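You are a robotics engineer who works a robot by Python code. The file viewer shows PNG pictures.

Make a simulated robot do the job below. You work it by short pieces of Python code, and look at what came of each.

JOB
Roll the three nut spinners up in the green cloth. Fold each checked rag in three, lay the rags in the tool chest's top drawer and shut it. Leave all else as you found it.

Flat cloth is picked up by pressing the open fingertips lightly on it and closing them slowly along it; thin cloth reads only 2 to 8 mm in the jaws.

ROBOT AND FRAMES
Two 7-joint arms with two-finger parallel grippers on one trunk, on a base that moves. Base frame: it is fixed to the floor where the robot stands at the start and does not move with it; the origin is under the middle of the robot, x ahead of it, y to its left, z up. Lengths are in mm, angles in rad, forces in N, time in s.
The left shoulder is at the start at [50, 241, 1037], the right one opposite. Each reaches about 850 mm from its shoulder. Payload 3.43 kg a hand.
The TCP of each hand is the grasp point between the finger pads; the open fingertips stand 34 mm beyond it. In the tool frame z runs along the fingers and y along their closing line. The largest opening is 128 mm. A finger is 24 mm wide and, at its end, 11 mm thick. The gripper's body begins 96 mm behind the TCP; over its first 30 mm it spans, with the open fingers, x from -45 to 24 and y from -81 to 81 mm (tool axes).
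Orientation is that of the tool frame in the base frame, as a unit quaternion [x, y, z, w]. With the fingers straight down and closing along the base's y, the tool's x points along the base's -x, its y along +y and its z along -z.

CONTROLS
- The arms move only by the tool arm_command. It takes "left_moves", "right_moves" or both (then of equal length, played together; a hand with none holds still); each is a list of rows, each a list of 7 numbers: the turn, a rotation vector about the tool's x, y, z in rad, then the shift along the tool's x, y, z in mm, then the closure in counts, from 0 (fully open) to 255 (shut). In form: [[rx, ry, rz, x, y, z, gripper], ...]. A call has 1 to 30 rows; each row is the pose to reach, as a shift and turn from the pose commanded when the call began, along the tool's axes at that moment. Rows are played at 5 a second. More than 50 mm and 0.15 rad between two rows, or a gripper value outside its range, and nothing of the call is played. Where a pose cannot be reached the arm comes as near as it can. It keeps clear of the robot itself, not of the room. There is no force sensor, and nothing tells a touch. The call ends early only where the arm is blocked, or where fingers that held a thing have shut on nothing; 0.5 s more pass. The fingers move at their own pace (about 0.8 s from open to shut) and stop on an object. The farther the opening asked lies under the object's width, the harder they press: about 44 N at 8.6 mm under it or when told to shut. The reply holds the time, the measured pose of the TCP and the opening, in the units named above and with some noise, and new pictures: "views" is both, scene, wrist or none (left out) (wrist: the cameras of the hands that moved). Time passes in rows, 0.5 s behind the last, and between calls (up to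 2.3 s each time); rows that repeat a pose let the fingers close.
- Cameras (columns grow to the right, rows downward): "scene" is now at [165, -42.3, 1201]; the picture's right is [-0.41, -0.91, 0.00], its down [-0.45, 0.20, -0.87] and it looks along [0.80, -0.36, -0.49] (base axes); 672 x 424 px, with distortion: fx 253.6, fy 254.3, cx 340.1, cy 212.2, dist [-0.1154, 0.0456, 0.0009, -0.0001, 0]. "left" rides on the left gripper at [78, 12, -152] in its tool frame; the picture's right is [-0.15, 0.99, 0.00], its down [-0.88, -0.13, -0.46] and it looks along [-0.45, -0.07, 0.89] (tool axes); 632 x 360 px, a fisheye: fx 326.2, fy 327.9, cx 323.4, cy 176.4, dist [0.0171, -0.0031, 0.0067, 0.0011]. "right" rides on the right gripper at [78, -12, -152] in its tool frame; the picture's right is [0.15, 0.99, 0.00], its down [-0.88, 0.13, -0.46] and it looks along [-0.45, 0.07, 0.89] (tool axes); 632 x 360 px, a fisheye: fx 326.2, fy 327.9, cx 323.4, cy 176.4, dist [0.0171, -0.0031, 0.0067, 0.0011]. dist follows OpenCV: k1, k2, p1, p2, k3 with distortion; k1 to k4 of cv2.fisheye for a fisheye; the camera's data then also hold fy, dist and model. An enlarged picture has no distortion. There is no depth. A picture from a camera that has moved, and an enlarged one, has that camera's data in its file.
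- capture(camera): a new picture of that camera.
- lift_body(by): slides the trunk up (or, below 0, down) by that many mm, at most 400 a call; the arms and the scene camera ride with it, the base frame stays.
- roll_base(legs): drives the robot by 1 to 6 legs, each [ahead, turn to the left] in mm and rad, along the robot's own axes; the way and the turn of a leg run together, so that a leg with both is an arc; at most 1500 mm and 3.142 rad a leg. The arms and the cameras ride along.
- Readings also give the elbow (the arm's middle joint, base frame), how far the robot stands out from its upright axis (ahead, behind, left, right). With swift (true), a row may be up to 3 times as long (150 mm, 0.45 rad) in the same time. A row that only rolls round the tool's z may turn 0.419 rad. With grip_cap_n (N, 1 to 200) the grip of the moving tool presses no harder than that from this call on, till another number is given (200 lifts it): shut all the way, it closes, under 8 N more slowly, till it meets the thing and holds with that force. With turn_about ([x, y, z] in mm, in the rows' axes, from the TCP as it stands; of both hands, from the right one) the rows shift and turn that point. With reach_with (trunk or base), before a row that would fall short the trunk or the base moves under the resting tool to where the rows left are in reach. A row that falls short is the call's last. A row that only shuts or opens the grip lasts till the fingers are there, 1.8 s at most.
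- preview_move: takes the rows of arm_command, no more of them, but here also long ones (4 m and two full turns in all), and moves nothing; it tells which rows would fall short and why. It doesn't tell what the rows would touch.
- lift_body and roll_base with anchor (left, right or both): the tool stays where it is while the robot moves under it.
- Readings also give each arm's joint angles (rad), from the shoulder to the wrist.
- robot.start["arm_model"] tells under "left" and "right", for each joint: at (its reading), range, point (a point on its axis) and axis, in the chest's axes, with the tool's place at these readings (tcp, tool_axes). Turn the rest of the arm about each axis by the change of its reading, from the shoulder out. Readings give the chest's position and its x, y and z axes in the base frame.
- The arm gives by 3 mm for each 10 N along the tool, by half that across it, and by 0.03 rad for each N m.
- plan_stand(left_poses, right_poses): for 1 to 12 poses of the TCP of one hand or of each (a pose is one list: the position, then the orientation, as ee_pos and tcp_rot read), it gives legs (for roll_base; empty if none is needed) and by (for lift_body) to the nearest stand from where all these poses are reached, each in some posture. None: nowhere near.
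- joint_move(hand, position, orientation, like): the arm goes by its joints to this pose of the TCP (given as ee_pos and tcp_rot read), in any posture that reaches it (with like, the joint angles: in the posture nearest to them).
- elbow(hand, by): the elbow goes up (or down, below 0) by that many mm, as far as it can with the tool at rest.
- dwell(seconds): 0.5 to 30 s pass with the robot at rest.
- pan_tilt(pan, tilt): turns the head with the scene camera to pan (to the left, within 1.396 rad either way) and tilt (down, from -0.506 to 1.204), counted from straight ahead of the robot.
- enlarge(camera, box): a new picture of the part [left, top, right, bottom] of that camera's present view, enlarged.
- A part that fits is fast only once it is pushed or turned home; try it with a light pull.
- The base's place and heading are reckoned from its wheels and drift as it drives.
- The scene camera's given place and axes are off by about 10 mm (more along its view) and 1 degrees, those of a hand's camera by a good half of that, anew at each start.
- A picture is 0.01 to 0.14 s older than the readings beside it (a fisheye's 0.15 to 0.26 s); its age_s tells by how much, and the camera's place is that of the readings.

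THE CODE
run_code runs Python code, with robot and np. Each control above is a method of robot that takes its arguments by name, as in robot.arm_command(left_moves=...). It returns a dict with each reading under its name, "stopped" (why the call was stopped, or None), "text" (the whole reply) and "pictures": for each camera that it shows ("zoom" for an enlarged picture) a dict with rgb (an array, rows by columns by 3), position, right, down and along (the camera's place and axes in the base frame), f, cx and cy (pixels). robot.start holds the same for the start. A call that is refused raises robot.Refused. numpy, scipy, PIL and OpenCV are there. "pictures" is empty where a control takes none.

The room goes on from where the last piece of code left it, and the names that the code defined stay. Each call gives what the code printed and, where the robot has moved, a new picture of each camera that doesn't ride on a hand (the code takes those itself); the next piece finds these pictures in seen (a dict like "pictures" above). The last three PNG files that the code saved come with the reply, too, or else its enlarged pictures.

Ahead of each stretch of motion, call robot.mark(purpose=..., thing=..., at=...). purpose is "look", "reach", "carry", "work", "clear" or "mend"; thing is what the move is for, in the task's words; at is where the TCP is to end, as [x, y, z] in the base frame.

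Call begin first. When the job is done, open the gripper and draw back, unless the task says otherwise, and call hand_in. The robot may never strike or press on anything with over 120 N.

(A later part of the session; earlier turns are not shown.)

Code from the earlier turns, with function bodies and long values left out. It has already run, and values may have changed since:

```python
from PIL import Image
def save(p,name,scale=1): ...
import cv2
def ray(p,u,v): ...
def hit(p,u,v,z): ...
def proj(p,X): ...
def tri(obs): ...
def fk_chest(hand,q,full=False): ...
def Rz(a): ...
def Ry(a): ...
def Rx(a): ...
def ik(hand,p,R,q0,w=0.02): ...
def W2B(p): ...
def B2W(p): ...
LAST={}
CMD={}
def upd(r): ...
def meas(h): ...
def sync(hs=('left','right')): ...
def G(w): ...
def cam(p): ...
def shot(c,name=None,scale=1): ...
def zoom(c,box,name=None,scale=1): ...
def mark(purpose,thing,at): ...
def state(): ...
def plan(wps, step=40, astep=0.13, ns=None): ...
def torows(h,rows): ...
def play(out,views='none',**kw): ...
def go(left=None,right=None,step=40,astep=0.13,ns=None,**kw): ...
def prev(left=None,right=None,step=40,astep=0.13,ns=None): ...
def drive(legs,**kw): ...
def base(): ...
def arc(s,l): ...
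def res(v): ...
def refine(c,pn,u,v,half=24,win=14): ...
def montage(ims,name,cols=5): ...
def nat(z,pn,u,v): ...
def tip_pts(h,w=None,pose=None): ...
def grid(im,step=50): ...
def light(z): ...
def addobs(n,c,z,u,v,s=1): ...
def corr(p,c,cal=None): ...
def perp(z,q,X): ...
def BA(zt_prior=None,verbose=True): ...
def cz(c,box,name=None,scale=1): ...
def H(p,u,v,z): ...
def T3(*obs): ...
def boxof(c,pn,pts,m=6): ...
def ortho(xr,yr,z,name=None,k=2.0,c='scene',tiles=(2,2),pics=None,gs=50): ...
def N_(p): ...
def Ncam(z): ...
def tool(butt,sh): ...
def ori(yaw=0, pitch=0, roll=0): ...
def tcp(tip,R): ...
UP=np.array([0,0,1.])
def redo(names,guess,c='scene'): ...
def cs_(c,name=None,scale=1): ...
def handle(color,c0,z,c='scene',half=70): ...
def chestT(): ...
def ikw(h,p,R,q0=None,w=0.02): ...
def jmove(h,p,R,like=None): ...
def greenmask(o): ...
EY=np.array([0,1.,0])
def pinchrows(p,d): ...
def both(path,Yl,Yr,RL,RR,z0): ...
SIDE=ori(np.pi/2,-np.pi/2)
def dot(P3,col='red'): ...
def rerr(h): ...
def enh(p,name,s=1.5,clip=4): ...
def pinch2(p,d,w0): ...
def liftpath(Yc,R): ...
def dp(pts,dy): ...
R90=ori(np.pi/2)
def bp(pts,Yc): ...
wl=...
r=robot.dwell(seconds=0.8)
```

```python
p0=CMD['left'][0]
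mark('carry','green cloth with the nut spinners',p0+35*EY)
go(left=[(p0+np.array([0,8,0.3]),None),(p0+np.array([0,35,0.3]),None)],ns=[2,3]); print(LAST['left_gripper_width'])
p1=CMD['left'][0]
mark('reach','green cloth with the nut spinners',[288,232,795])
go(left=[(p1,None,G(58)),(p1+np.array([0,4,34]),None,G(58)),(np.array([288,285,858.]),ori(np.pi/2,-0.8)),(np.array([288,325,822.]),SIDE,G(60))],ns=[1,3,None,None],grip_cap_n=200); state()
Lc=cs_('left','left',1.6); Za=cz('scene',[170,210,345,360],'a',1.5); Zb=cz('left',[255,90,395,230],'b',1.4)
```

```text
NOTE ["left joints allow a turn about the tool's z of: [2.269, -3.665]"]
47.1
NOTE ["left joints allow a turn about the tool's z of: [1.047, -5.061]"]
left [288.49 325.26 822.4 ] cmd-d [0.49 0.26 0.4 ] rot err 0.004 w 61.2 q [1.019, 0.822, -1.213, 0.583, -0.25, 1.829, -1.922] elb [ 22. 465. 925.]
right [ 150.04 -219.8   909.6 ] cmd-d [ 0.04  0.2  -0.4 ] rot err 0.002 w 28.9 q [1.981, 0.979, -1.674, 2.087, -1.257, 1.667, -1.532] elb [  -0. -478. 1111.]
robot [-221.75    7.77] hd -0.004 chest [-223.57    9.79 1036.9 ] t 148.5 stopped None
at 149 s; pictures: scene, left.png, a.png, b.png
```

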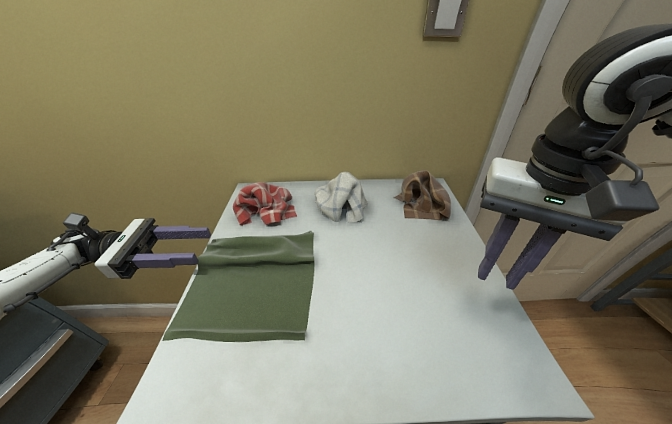

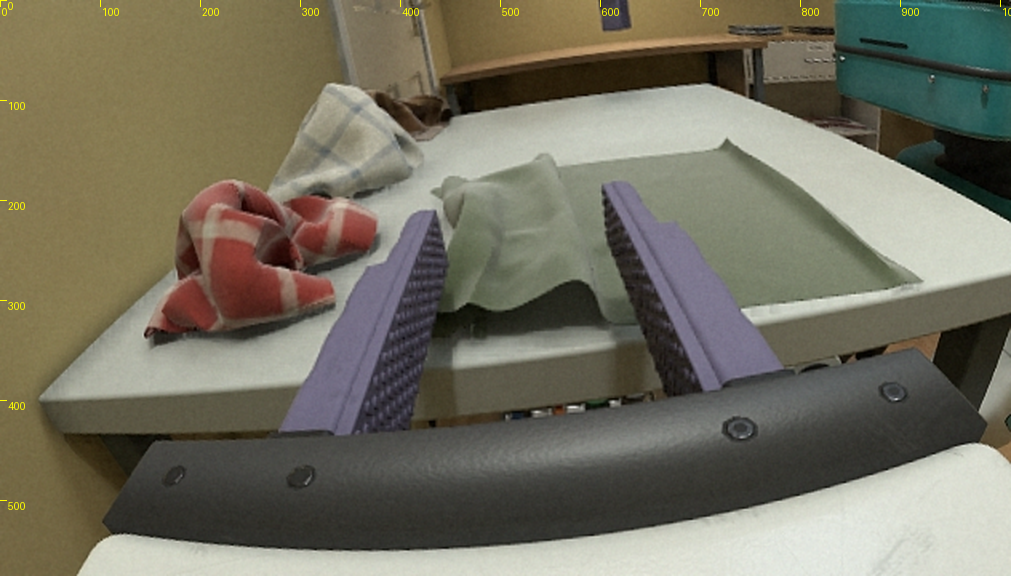

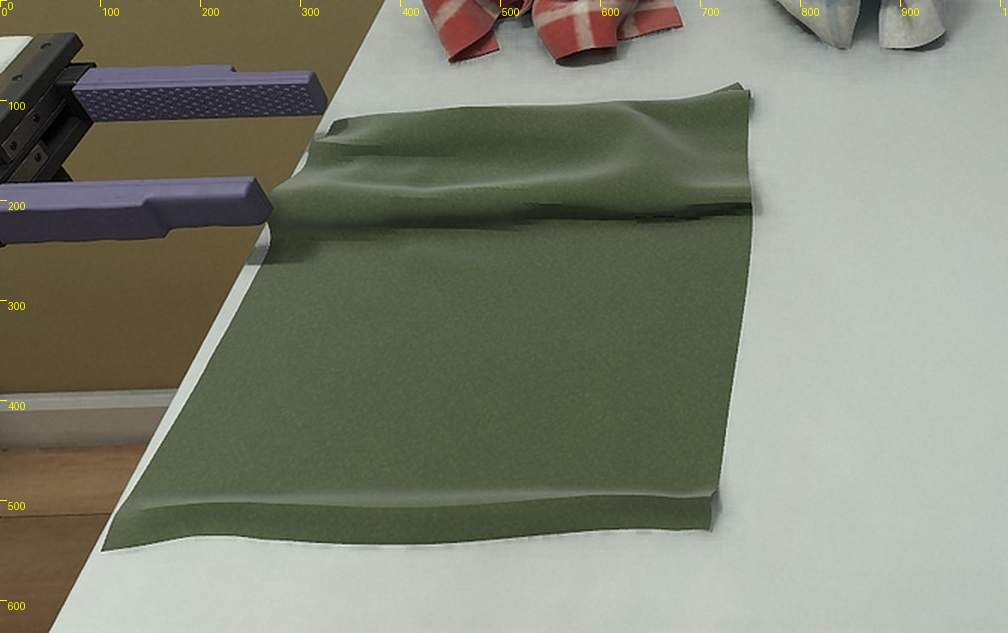

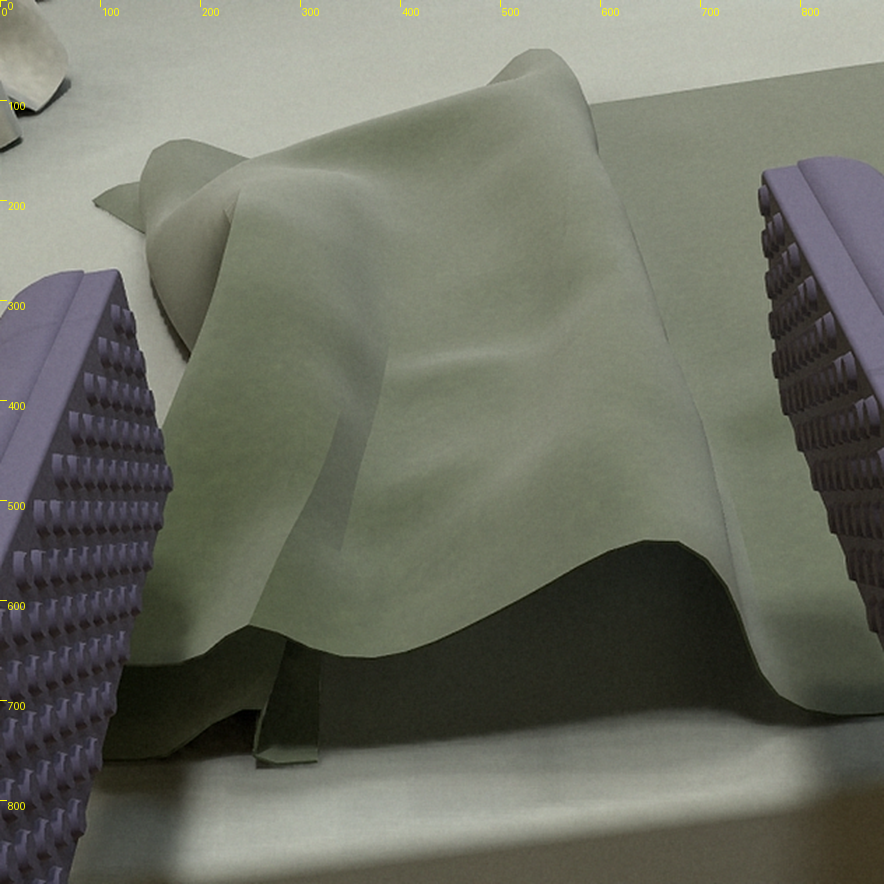

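```python
print('floor seen to',H(Zb,660,542,779.5),H(Zb,500,605,779.5),H(Zb,660,542,787))
for z in(795,800,805): print(z,'ridge',H(Zb,400,362,z),H(Zb,550,350,z),'bump',H(Zb,300,165,z),H(Za,630,105,z))
print('arch',T3((Zb,660,542),(Za,268,200)),'right near',T3((Zb,540,48),(Za,752,203)))
g=Zb['rgb'].astype(np.float32); Image.fromarray(np.clip(cv2.GaussianBlur(g,(0,0),1.5)*4,0,255).astype(np.uint8)).resize((884,884)).save('b.png')
o=ortho((90,380),(40,330),798,'a',3.2,gs=20)
```

```text
floor seen to [270.32 259.07 779.5 ] [290.28 269.08 779.5 ] [270.97 272.88 787.  ]
795 ridge [300.22 228.1  795.  ] [280.33 231.45 795.  ] bump [319.42 131.24 795.  ] [339.7  134.41 795.  ]
800 ridge [299.23 240.27 800.  ] [280.33 243.46 800.  ] bump [317.47 148.24 800.  ] [334.57 132.96 800.  ]
805 ridge [298.24 252.45 805.  ] [280.33 255.46 805.  ] bump [315.53 165.24 805.  ] [329.43 131.51 805.  ]
arch (array([272.12, 301.64, 802.44]), [0.3, 0.3]) right near (array([272.76,  63.83, 790.89]), [1.4, 1.4])
at 149 s; pictures: b.png, a.png
```

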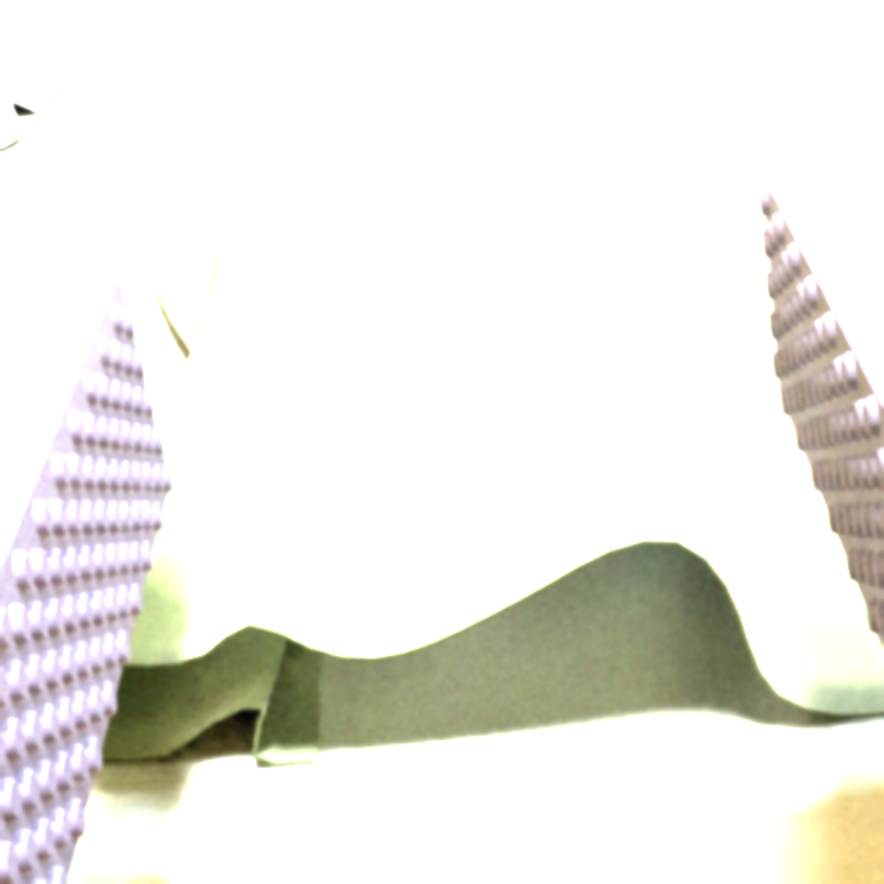

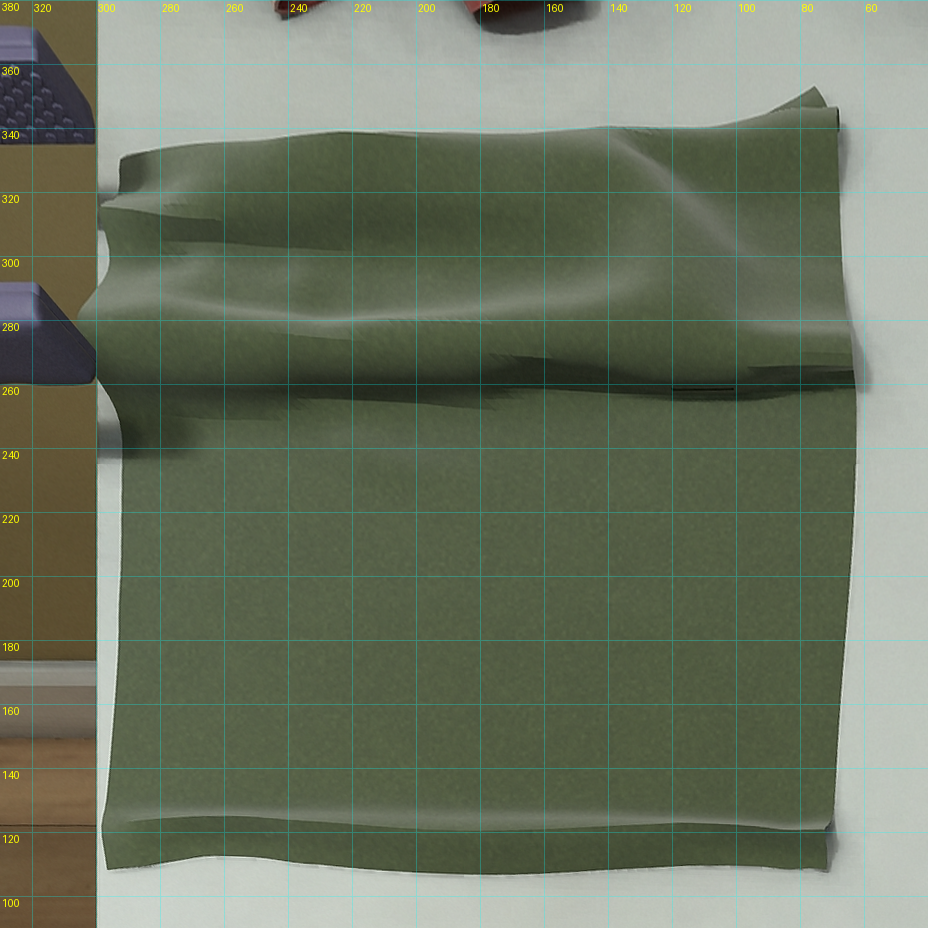

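```python
Rl=Rz(0.2)@Ry(np.pi/2)@SIDE
wl=[([268,352,824],Rz(0.1)@Ry(0.7)@SIDE),([243,358,783],Rl)]
r=prev(left=wl,astep=0.148)
if 'every row' in r['text']:
    mark('look','nut spinners under the green cloth',wl[-1][0])
    go(left=wl,astep=0.148); state()
    Lc=cs_('left','left',1.6); c=proj(Lc,[290,250,790])[0]; print(c,Lc['position'])
    Zb=cz('left',[c[0]-60,max(0,c[1]-60),c[0]+60,max(0,c[1]-60)+120],'b',1.4)
    Image.fromarray((255*(Zb['rgb']/255.)**0.5).astype(np.uint8)).resize((884,884)).save('c.png')
```

```text
11 rows: every row is in reach
NOTE ["left joints allow a turn about the tool's z of: [2.618, -3.665]"]
left [243.63 358.17 782.9 ] cmd-d [ 0.63  0.17 -0.1 ] rot err 0.003 w 61.2 q [0.887, 1.105, -1.421, 0.935, 0.035, 1.574, -0.553] elb [-49. 518. 940.]
right [ 150.05 -219.9   909.5 ] cmd-d [ 0.05  0.1  -0.5 ] rot err 0.002 w 28.9 q [1.981, 0.979, -1.672, 2.087, -1.257, 1.667, -1.532] elb [  -0. -478. 1111.]
robot [-221.75    7.77] hd -0.004 chest [-223.56    9.69 1036.9 ] t 151.2 stopped None
[330.29  75.25] [285.36 516.84 791.47]
at 151 s; pictures: scene, left.png, b.png, c.png
```

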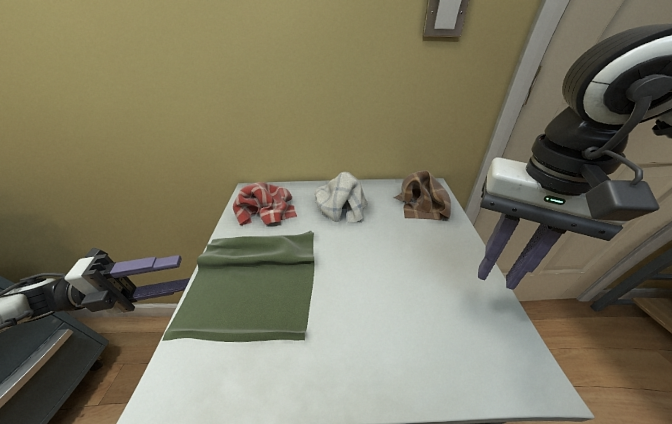

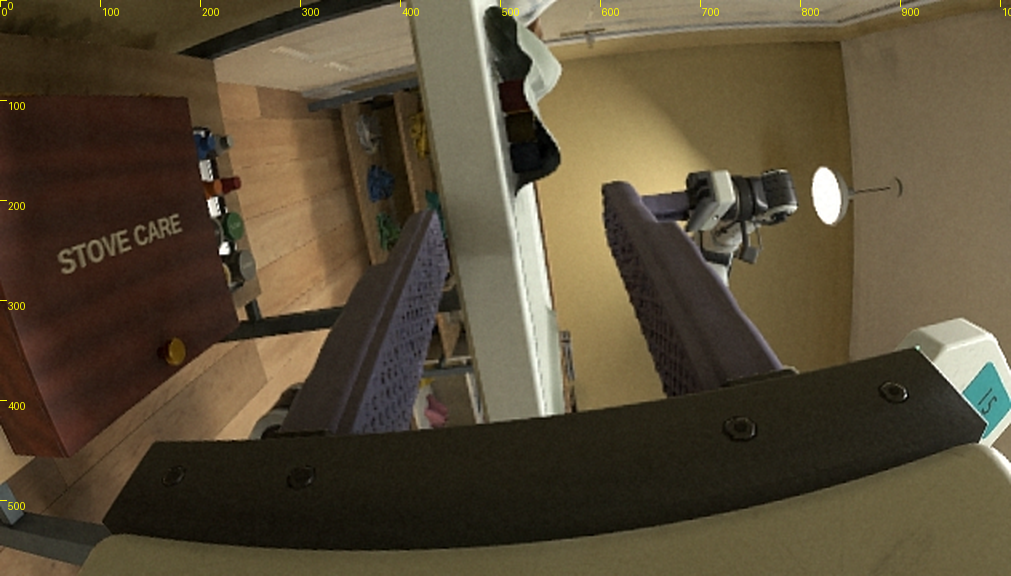

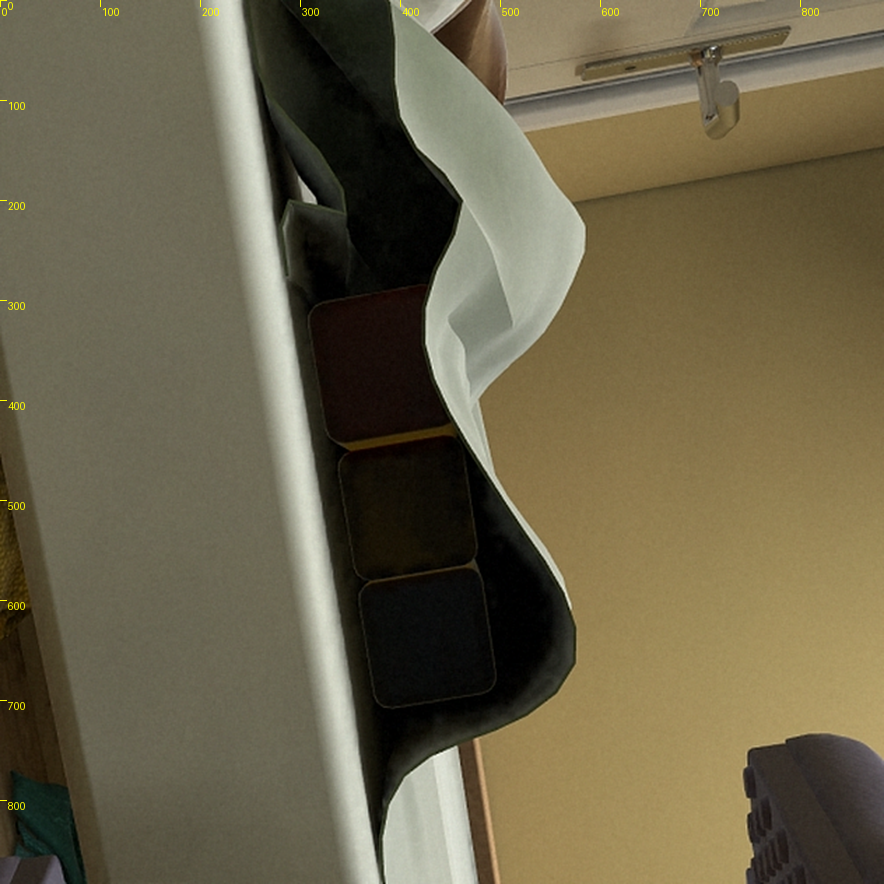

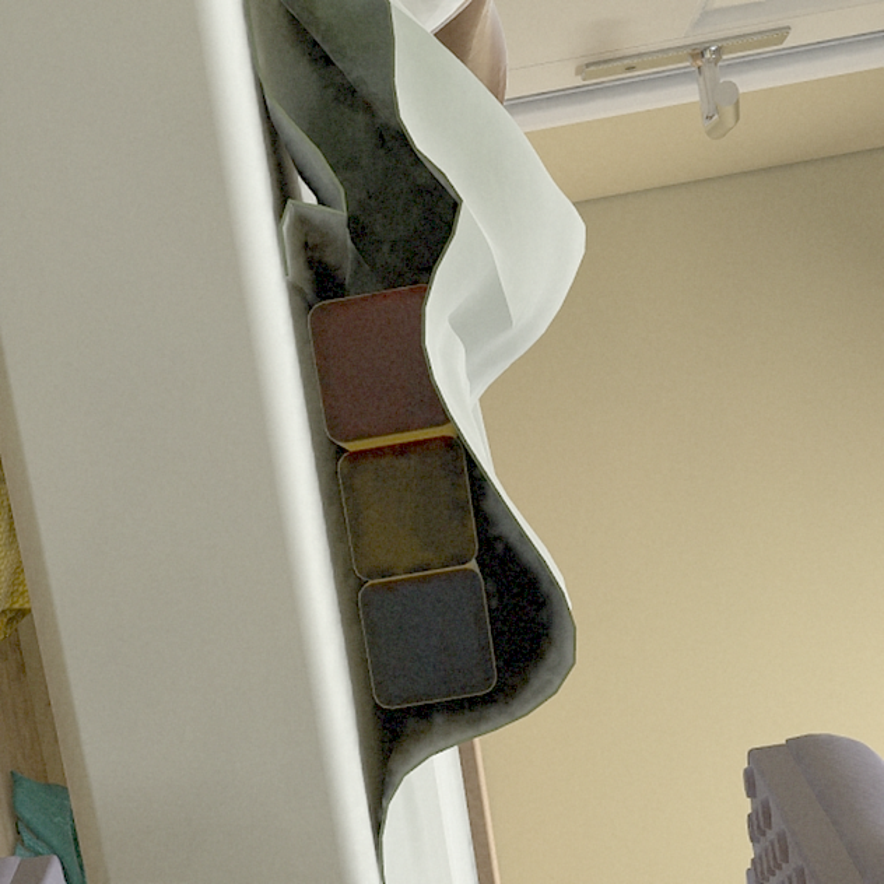

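```python
def onY(p,u,v,Y):
    s=p.get('s',1); o,d=ray(p,(u+.5)/s-.5,(v+.5)/s-.5); return o+d*(Y-o[1])/d[1]
for n,(a,b,c,d) in dict(blue=((424,573),(438,702),(366,642),(490,628)),yellow=((402,443),(418,573),(346,516),(470,502)),red=((370,292),(390,437),(317,372),(None,None))).items():
    A,B=onY(Zb,*a,250),onY(Zb,*b,250); w=np.linalg.norm(A-B); dist=Zb['position'][1]-250
    Y=Zb['position'][1]-dist*14.8/w
    print(n,w,'Y',Y,onY(Zb,*a,Y),onY(Zb,*b,Y),onY(Zb,*c,Y), None if d[0] is None else onY(Zb,*d,Y))
print('edge',onY(Zb,290,440,313.5),'arch',onY(Zb,575,640,301),'far bump',onY(Zb,585,235,135),onY(Zb,585,235,200))
```

```text
blue 15.375236913250223 Y 259.9833570974307 [279.55 259.98 786.62] [264.76 259.98 786.08] [272.86 259.98 778.74] [272.25 259.98 793.33]
yellow 15.014445525502316 Y 253.8111791631174 [294.32 253.81 786.14] [279.52 253.81 785.8 ] [287.24 253.81 778.36] [286.57 253.81 793.06]
red 16.18548961540319 Y 272.841736043822 [309.28 272.84 785.46] [294.48 272.84 785.33] [302.24 272.84 778.57] None
edge [294.1  313.5  777.36] arch [271.95 301.   801.12] far bump [325.94 135.   818.51] [319.04 200.   813.91]
at 151 s; pictures: none, as the robot has not moved
```

```python
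YG=231
wl=[([270,352,826],Rz(0.1)@Ry(0.8)@SIDE,G(70)),([296,300,846],SIDE,G(86)),([298,YG+3,832],None),([298,YG,800],None),([298,YG,792.4],None),
    ([276,YG,792.4],None),([277,YG,795.6],None),([283,YG,795.6],None,G(64)),([287,YG,795.2],None,G(54)),([287.5,YG,794.6],None,255),(None,None,255)]
r=prev(left=wl,astep=0.148)
if 'every row' in r['text']:
    mark('reach','green cloth with the nut spinners',[287.5,YG,794.6])
    go(left=wl,ns=[None,None,3,2,2,3,1,2,1,1,1],astep=0.148,grip_cap_n=200); state(); print(rerr('left')*1000)
    Lc=cs_('left','left',1.6); Za=cz('scene',[150,210,345,360],'a',1.5)
```

```text
22 rows: every row is in reach
NOTE ["left joints allow a turn about the tool's z of: [1.222, -5.236]"]
left [287.78 231.18 796.  ] cmd-d [0.28 0.18 1.4 ] rot err 0.001 w 44.5 q [0.918, 0.829, -1.206, 0.923, -0.244, 1.51, -1.934] elb [  9. 466. 907.]
right [ 149.75 -219.93  909.7 ] cmd-d [-0.25  0.07 -0.3 ] rot err 0.005 w 28.9 q [1.981, 0.979, -1.674, 2.087, -1.257, 1.667, -1.532] elb [  -0. -478. 1111.]
robot [-221.75    7.77] hd -0.004 chest [-223.96    9.65 1037.2 ] t 158.0 stopped None
[ 1.41  0.07 -0.44]
at 159 s; pictures: scene, left.png, a.png
```

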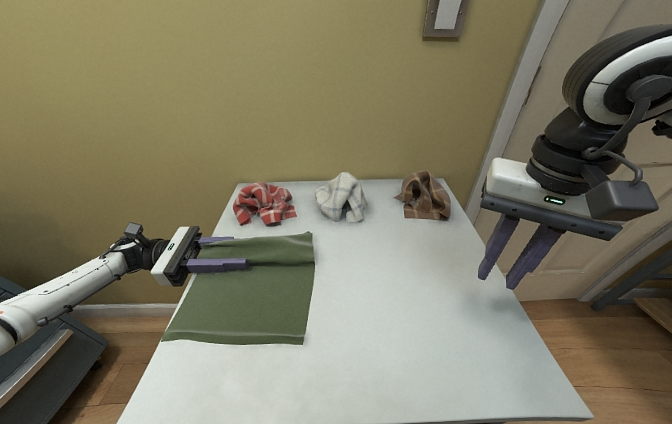

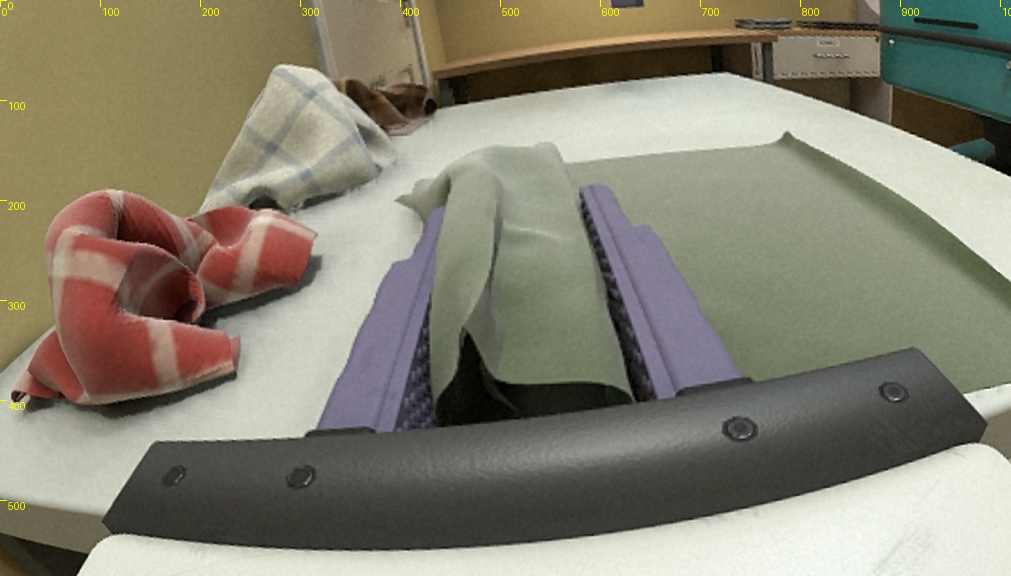

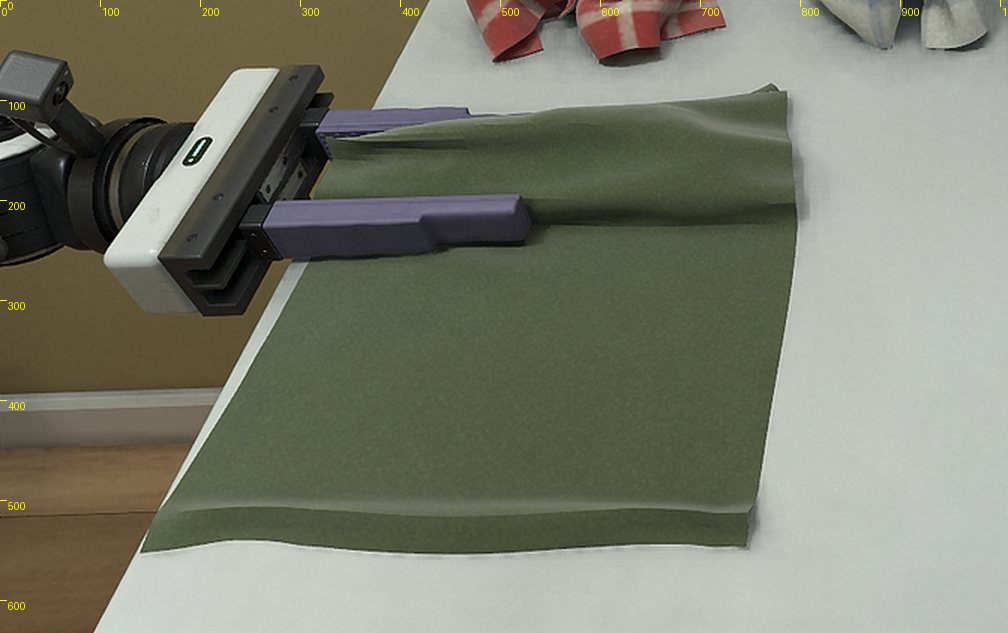

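```python
def fliprows(x0,x1,Y,zend=796.5,n=22):
    o=[]
    for i in range(1,n+1):
        th=np.pi*i/n; z=783.5+41*np.sin(th)+13*abs(np.cos(th))+3*np.sin(th)**0.5
        z=min(z,828.5)
        if 0.42*np.pi<th<0.58*np.pi: z=828.5
        if i==n: z=zend
        o.append((np.array([x0+(x1-x0)*i/n,Y,z]),Ry(th)@SIDE,255))
    return o
mark('work','green cloth with the nut spinners',[300,YG,796.5])
rows=[(np.array([287.5,YG,800.]),SIDE,255)]+fliprows(287.5,298,YG)
play({'left':rows}); state(); print(rerr('left')*1000)
Za=cz('scene',[150,210,345,360],'a',1.5)
```

```text
NOTE ["left joints allow a turn about the tool's z of: [2.443, -4.014]", 'stopped in row 10 (left hand): the held thing left the tool; the commanded pose is now the measured one']
STOPPED stopped in row 10 (left hand): the held thing left the tool; the commanded pose is now the measured one
left [292.15 230.73 828.7 ] cmd-d [0. 0. 0.] rot err 0.000 w 2.3 q [1.073, 0.894, -1.422, 1.007, -0.093, 1.461, -0.726] elb [ 13. 480. 939.]
right [ 150.04 -219.8   909.6 ] cmd-d [ 0.04  0.2  -0.4 ] rot err 0.002 w 28.9 q [1.983, 0.979, -1.672, 2.087, -1.255, 1.667, -1.532] elb [  -0. -478. 1111.]
robot [-221.75    7.77] hd -0.004 chest [-223.56    9.69 1036.8 ] t 161.4 stopped stopped in row 10 (left hand): the held thing left the tool; the commanded pose is now the measured one
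[0. 0. 0.]
at 162 s; pictures: scene, a.png
```

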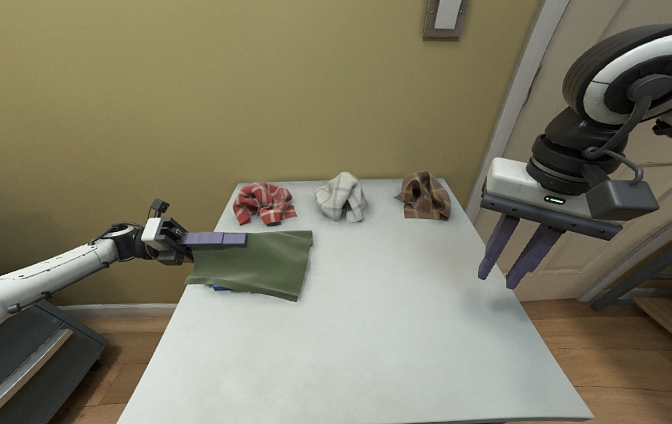

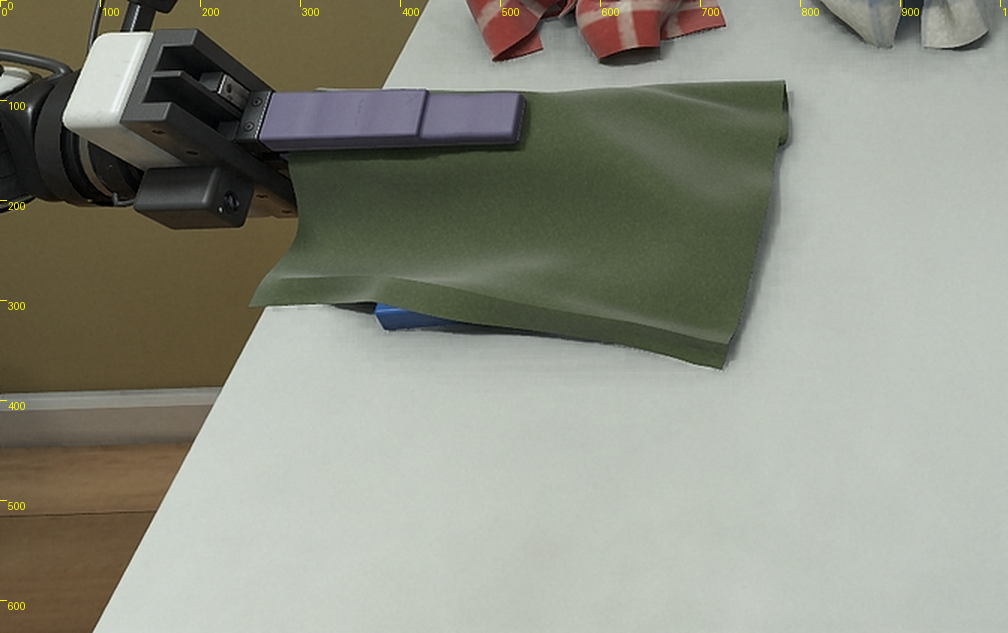

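```python
CMD['left']=(CMD['left'][0],CMD['left'][1],255)
wl=[([285,236,880],Ry(0.9)@SIDE),([255,270,1000],Ry(0.3)@SIDE),([215,405,1065],SIDE)]
r=prev(left=wl,step=30)
if 'every row' in r['text']:
    mark('mend','green cloth',wl[-1][0])
    go(left=wl,step=[22,30,32]); state()
    o=ortho((140,380),(40,320),794,'a',3.6,gs=20)
```

```text
14 rows: every row is in reach
NOTE ["left joints allow a turn about the tool's z of: [1.745, -4.538]"]
left [ 214.81  405.84 1065.1 ] cmd-d [-0.19  0.84  0.1 ] rot err 0.007 w 2.3 q [1.274, 1.26, -1.019, 1.021, -0.161, 1.848, -1.384] elb [ -64.  541. 1014.]
right [ 149.95 -219.91  909.6 ] cmd-d [-0.05  0.09 -0.4 ] rot err 0.002 w 28.9 q [1.983, 0.979, -1.672, 2.087, -1.255, 1.667, -1.532] elb [  -0. -478. 1110.]
robot [-221.74    7.67] hd -0.004 chest [-223.67    9.78 1036.7 ] t 164.9 stopped None
at 166 s; pictures: scene, a.png
```

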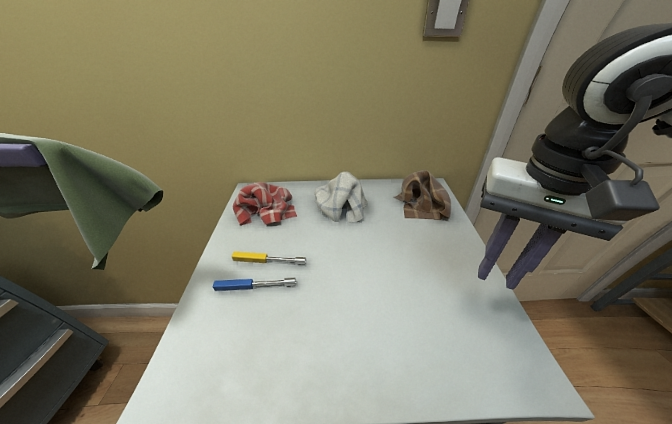

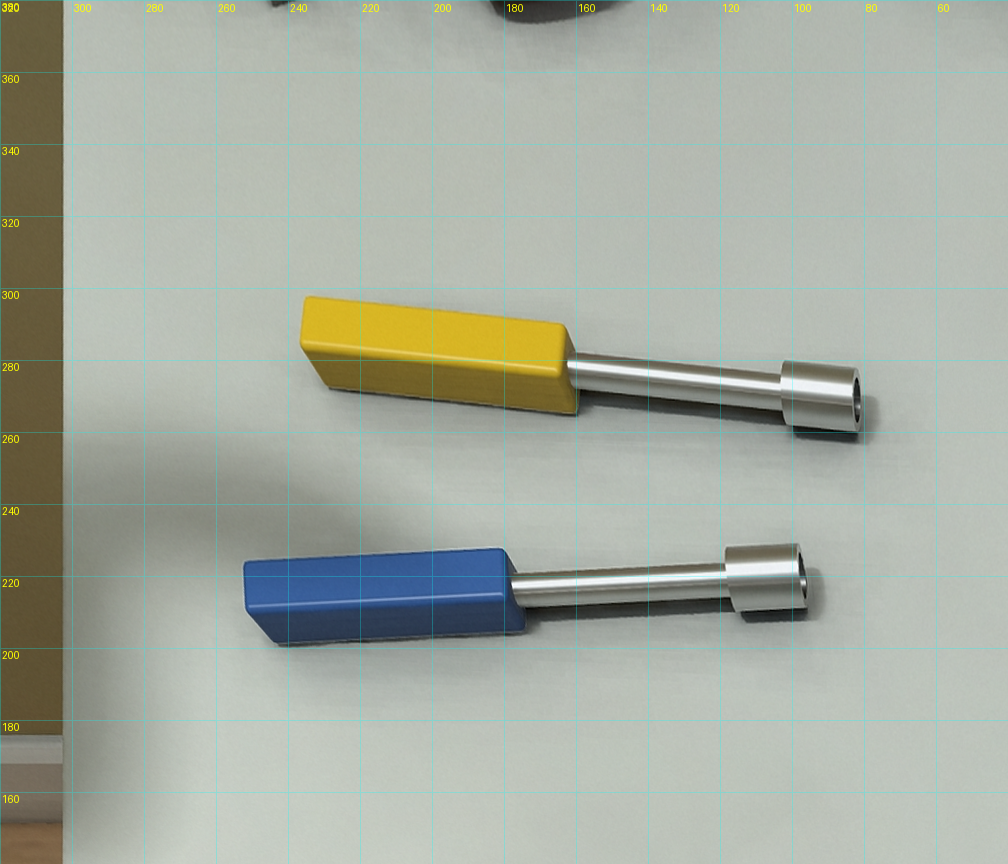

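```python
Lc=cs_('left','left',1.6); Za=cz('scene',[0,120,190,290],'a',1.5); Zb=cz('scene',[0,280,200,424],'b',1.3)
```

```text
at 167 s; pictures: left.png, a.png, b.png
```

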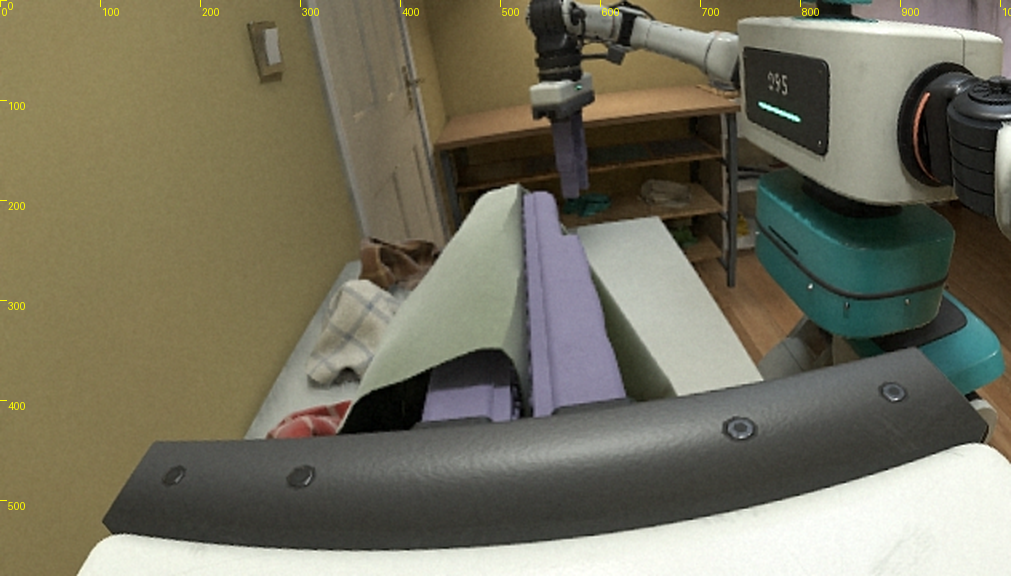

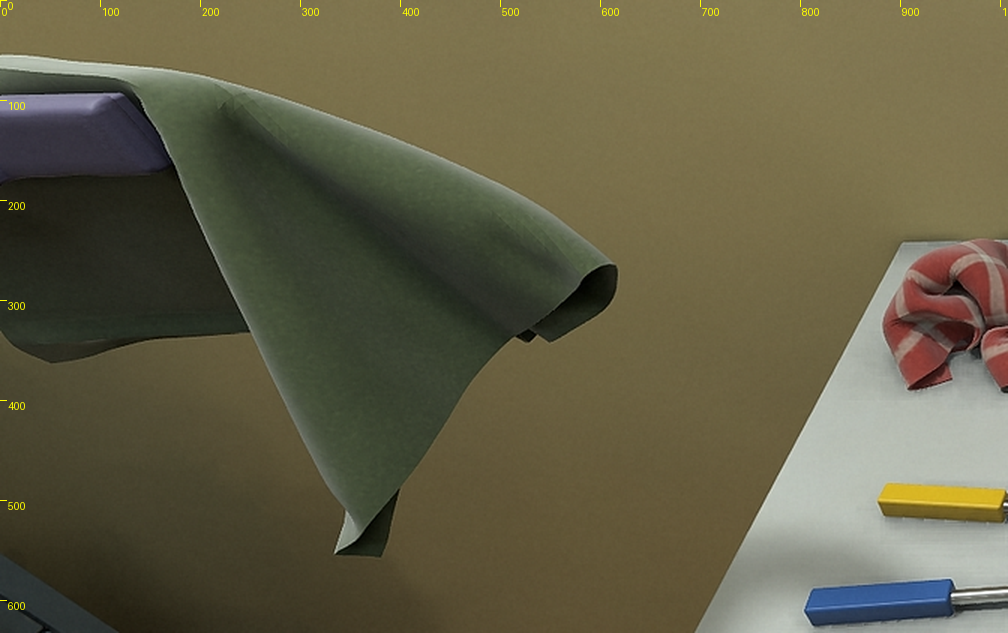

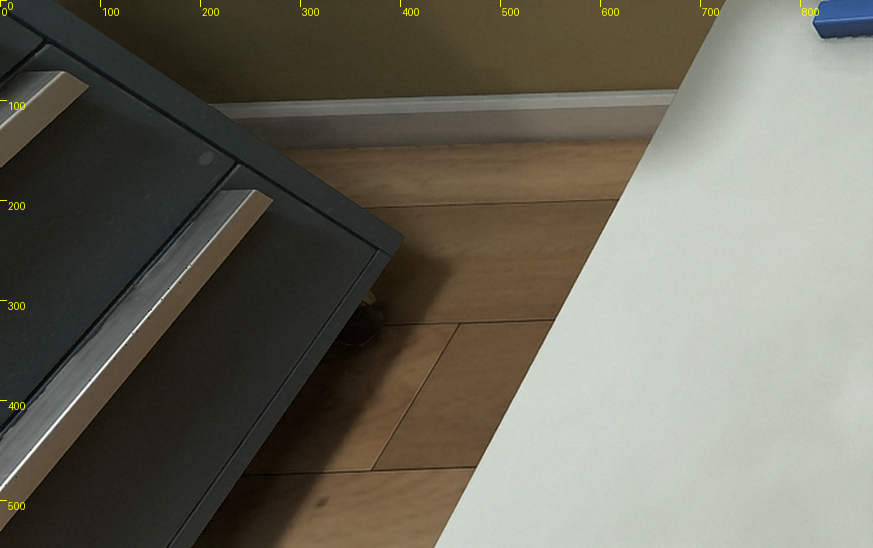

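```python
Rr=ori(-np.pi/2,-0.22)
pr=tcp([252,196,779.3+2.2+1.2],Rr)
wl=[([170,402,1080],Rx(-0.2)@SIDE),([150,400,1090],Rx(-0.33)@SIDE),(None,None)]
wr=[([190,-90,895],ori(-0.95,-0.05),G(70)),([240,90,875],ori(-1.45,-0.18),G(108)),(pr+32*UP,Rr,G(108))]
print((Rx(-0.33)@SIDE)[:,2])
r=prev(left=wl,right=wr+[(pr,None)],step=35)
if 'every row' in r['text']:
    mark('mend','yellow and blue nut spinners',pr)
    go(left=wl,right=wr,step=35); state()
    Rc=cs_('right','right',1.6)
```

```text
[-0.   -0.95  0.32]
14 rows: every row is in reach
NOTE ["left joints allow a turn about the tool's z of: [1.396, -4.538]", "right joints allow a turn about the tool's z of: [2.269, -2.618]"]
left [ 150.64  400.33 1089.9 ] cmd-d [ 0.64  0.33 -0.1 ] rot err 0.003 w 2.3 q [1.009, 1.534, -1.059, 1.389, 0.314, 1.726, -1.573] elb [-143.  560. 1030.]
right [251.93 188.42 847.  ] cmd-d [-0.07 -0.16 -0.88] rot err 0.005 w 108.3 q [1.747, -0.269, -1.712, 0.916, -1.234, 1.328, -0.421] elb [ 115. -131. 1086.]
robot [-221.74    7.67] hd -0.004 chest [-223.57    9.79 1036.8 ] t 170.6 stopped None
at 171 s; pictures: scene, right.png
```

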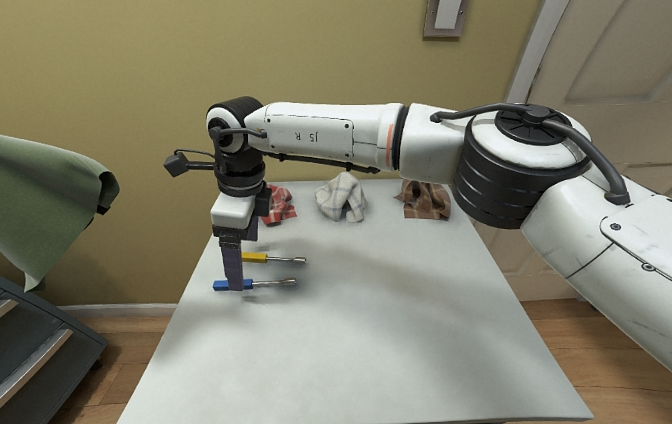

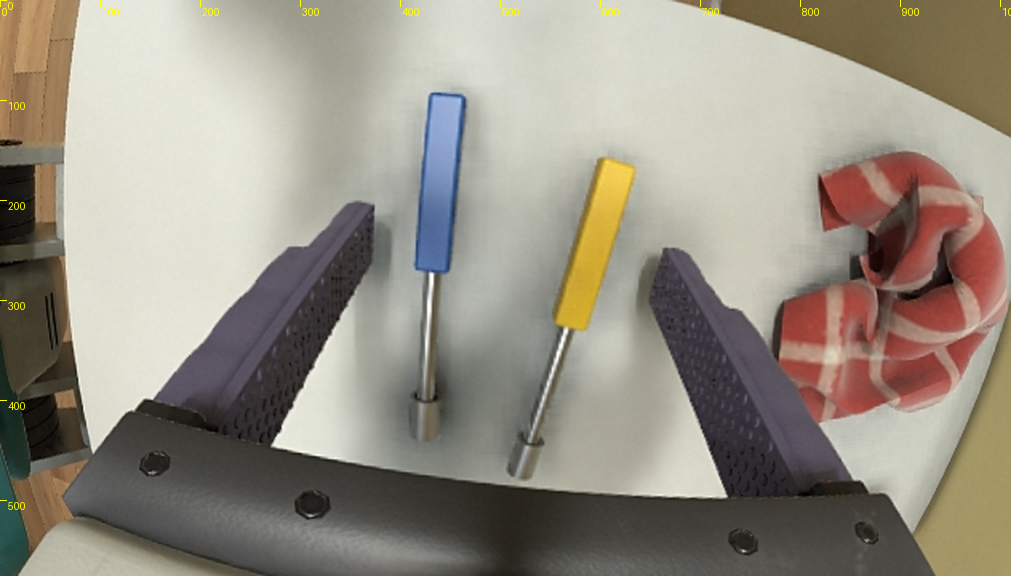

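```python
pr=tcp([252,192,779.3+2.2+0.8],Rr)
go(right=[(pr+8*UP,None),(pr,None),(None,None,G(86)),(None,None,G(66)),(None,None,G(48)),(None,None,G(36)),(None,None,255)],ns=[2,2,1,1,1,1,1],grip_cap_n=200); state()
Rc=cs_('right','right',1.6)
if 27<LAST['right_gripper_width']<32:
    pk=np.array([215,-40,860.])
    mark('mend','yellow and blue nut spinners',pk)
    go(right=[(pr+np.array([0,-5,18]),None),(pk,None)],step=[12,35]); state()
```

```text
NOTE ["right joints allow a turn about the tool's z of: [2.793, -2.618]"]
left [ 150.45  400.21 1090.  ] cmd-d [0.45 0.21 0.  ] rot err 0.003 w 2.3 q [1.009, 1.534, -1.059, 1.389, 0.314, 1.726, -1.573] elb [-143.  560. 1030.]
right [252.04 184.51 815.6 ] cmd-d [ 0.04 -0.07  0.12] rot err 0.005 w 28.9 q [1.695, -0.255, -1.747, 0.944, -1.264, 1.278, -0.415] elb [ 120. -134. 1070.]
robot [-221.75    7.77] hd -0.004 chest [-223.76    9.67 1036.9 ] t 178.6 stopped None
NOTE ["right joints allow a turn about the tool's z of: [3.84, -2.618]"]
left [ 150.63  400.43 1089.8 ] cmd-d [ 0.63  0.43 -0.2 ] rot err 0.003 w 2.3 q [1.009, 1.534, -1.058, 1.389, 0.314, 1.726, -1.571] elb [-143.  560. 1030.]
right [214.85 -39.68 859.2 ] cmd-d [-0.15  0.32 -0.8 ] rot err 0.007 w 28.9 q [1.874, 0.504, -1.778, 1.77, -1.243, 1.264, -0.368] elb [  95. -364. 1117.]
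robot [-221.65    7.78] hd -0.003 chest [-223.57    9.79 1036.8 ] t 181.6 stopped None
at 182 s; pictures: scene, right.png
```

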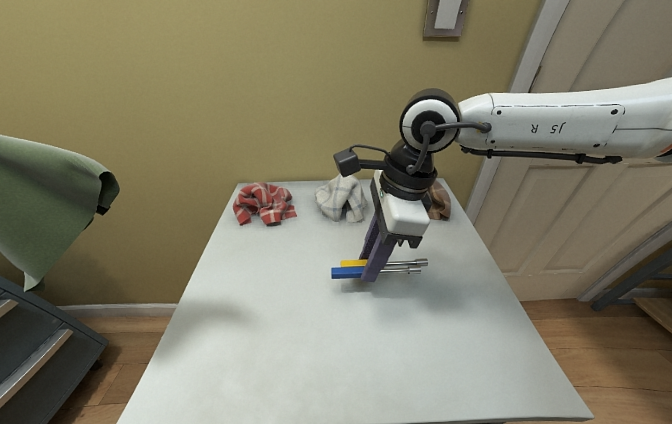

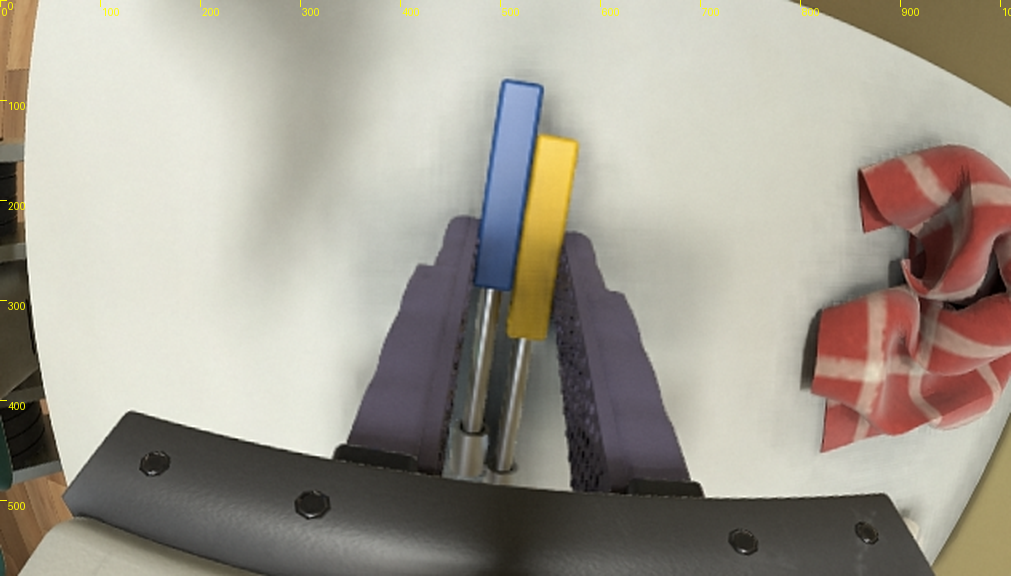

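```python
pk=tcp([352,-45,779.3+2.2+1.2],Rr)
mark('mend','yellow and blue nut spinners',pk)
wr=[(pk+np.array([-10,0,25]),None),(pk+5*UP,None),(pk,None),(None,None,G(42)),(pk+np.array([0,-8,35]),None),([200,-330,915],ori(-1.1,-0.1),G(30))]
go(right=wr,step=[32,14,4,10,18,40]); state()
wl=[([135,200,1050],Rx(-0.25)@SIDE),([118,5,985],Rx(-0.12)@SIDE),([175,-5,915],Rx(0.0)@SIDE),([245,-5,845],Rx(0.18)@SIDE),([262,-5,818],Rx(0.25)@SIDE)]
r=prev(left=wl,step=30)
if 'every row' in r['text']:
    mark('mend','green cloth',wl[-1][0])
    go(left=wl[:4],step=[35,30,22,22]); state()
    Lc=cs_('left','left',1.6)
```

```text
NOTE ["right joints allow a turn about the tool's z of: [4.363, -1.571]"]
left [ 150.83  400.45 1089.8 ] cmd-d [ 0.83  0.45 -0.2 ] rot err 0.003 w 2.3 q [1.009, 1.534, -1.058, 1.389, 0.314, 1.724, -1.571] elb [-143.  560. 1029.]
right [ 200.  -330.3  915.2] cmd-d [ 0.  -0.3  0.2] rot err 0.003 w 31.5 q [1.986, 1.152, -1.733, 1.766, -1.262, 1.735, -1.407] elb [ -42. -506. 1092.]
robot [-221.75    7.77] hd -0.003 chest [-223.38    9.91 1036.5 ] t 187.5 stopped None
24 rows: every row is in reach
NOTE ["left joints allow a turn about the tool's z of: [1.745, -5.585]"]
left [245.    -4.85 844.9 ] cmd-d [-0.    0.15 -0.1 ] rot err 0.003 w 2.3 q [1.258, 0.754, -1.613, 1.644, -0.237, 0.63, -1.721] elb [ 55. 448. 962.]
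right [ 200.25 -329.77  914.9 ] cmd-d [ 0.25  0.23 -0.1 ] rot err 0.003 w 31.5 q [1.984, 1.147, -1.735, 1.765, -1.262, 1.735, -1.405] elb [ -40. -506. 1093.]
robot [-221.75    7.77] hd -0.004 chest [-223.67    9.78 1037.  ] t 192.8 stopped None
at 193 s; pictures: scene, left.png
```

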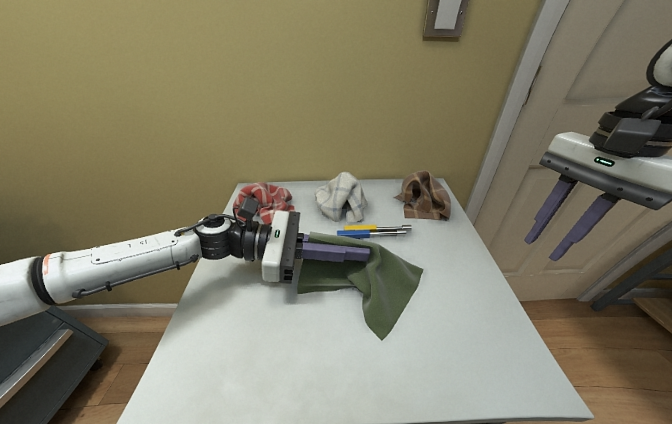

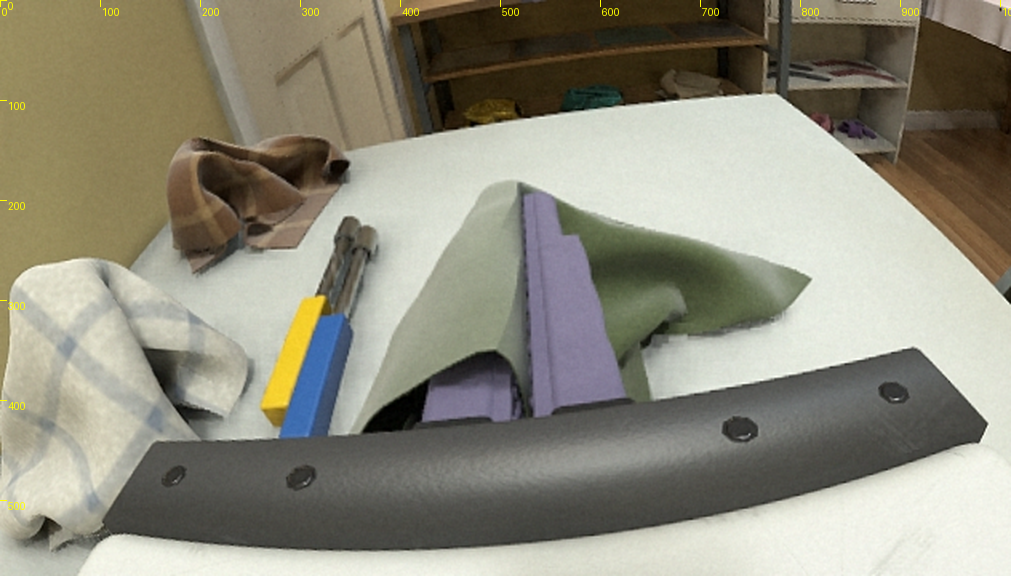

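```python
Rw=Rx(0.25)@SIDE
wl=[([236,-5,818],Rw),(None,None,G(22)),([232,20,824],Rw),([228,110,848],Rw),([200,230,900],ori(np.pi/2,-0.8),G(26)),([160,330,930],ori(np.pi/2,-0.3),G(26))]
mark('clear','green cloth',wl[-1][0])
go(left=wl,ns=[3,1,2,4,4,4]); state()
o=ortho((100,400),(-220,140),783,'a',3,gs=20)
```

```text
NOTE ["left joints allow a turn about the tool's z of: [2.094, -4.014]"]
left [160.28 330.25 930.2 ] cmd-d [0.28 0.25 0.2 ] rot err 0.002 w 26.2 q [2.068, 1.332, -1.745, 1.915, -1.11, 1.646, -0.93] elb [ -90.  547. 1077.]
right [ 200.35 -329.76  915.1 ] cmd-d [0.35 0.24 0.1 ] rot err 0.002 w 31.5 q [1.986, 1.145, -1.733, 1.763, -1.262, 1.737, -1.405] elb [ -40. -506. 1092.]
robot [-221.75    7.77] hd -0.004 chest [-223.57    9.79 1036.1 ] t 201.8 stopped None
at 202 s; pictures: scene, a.png
```

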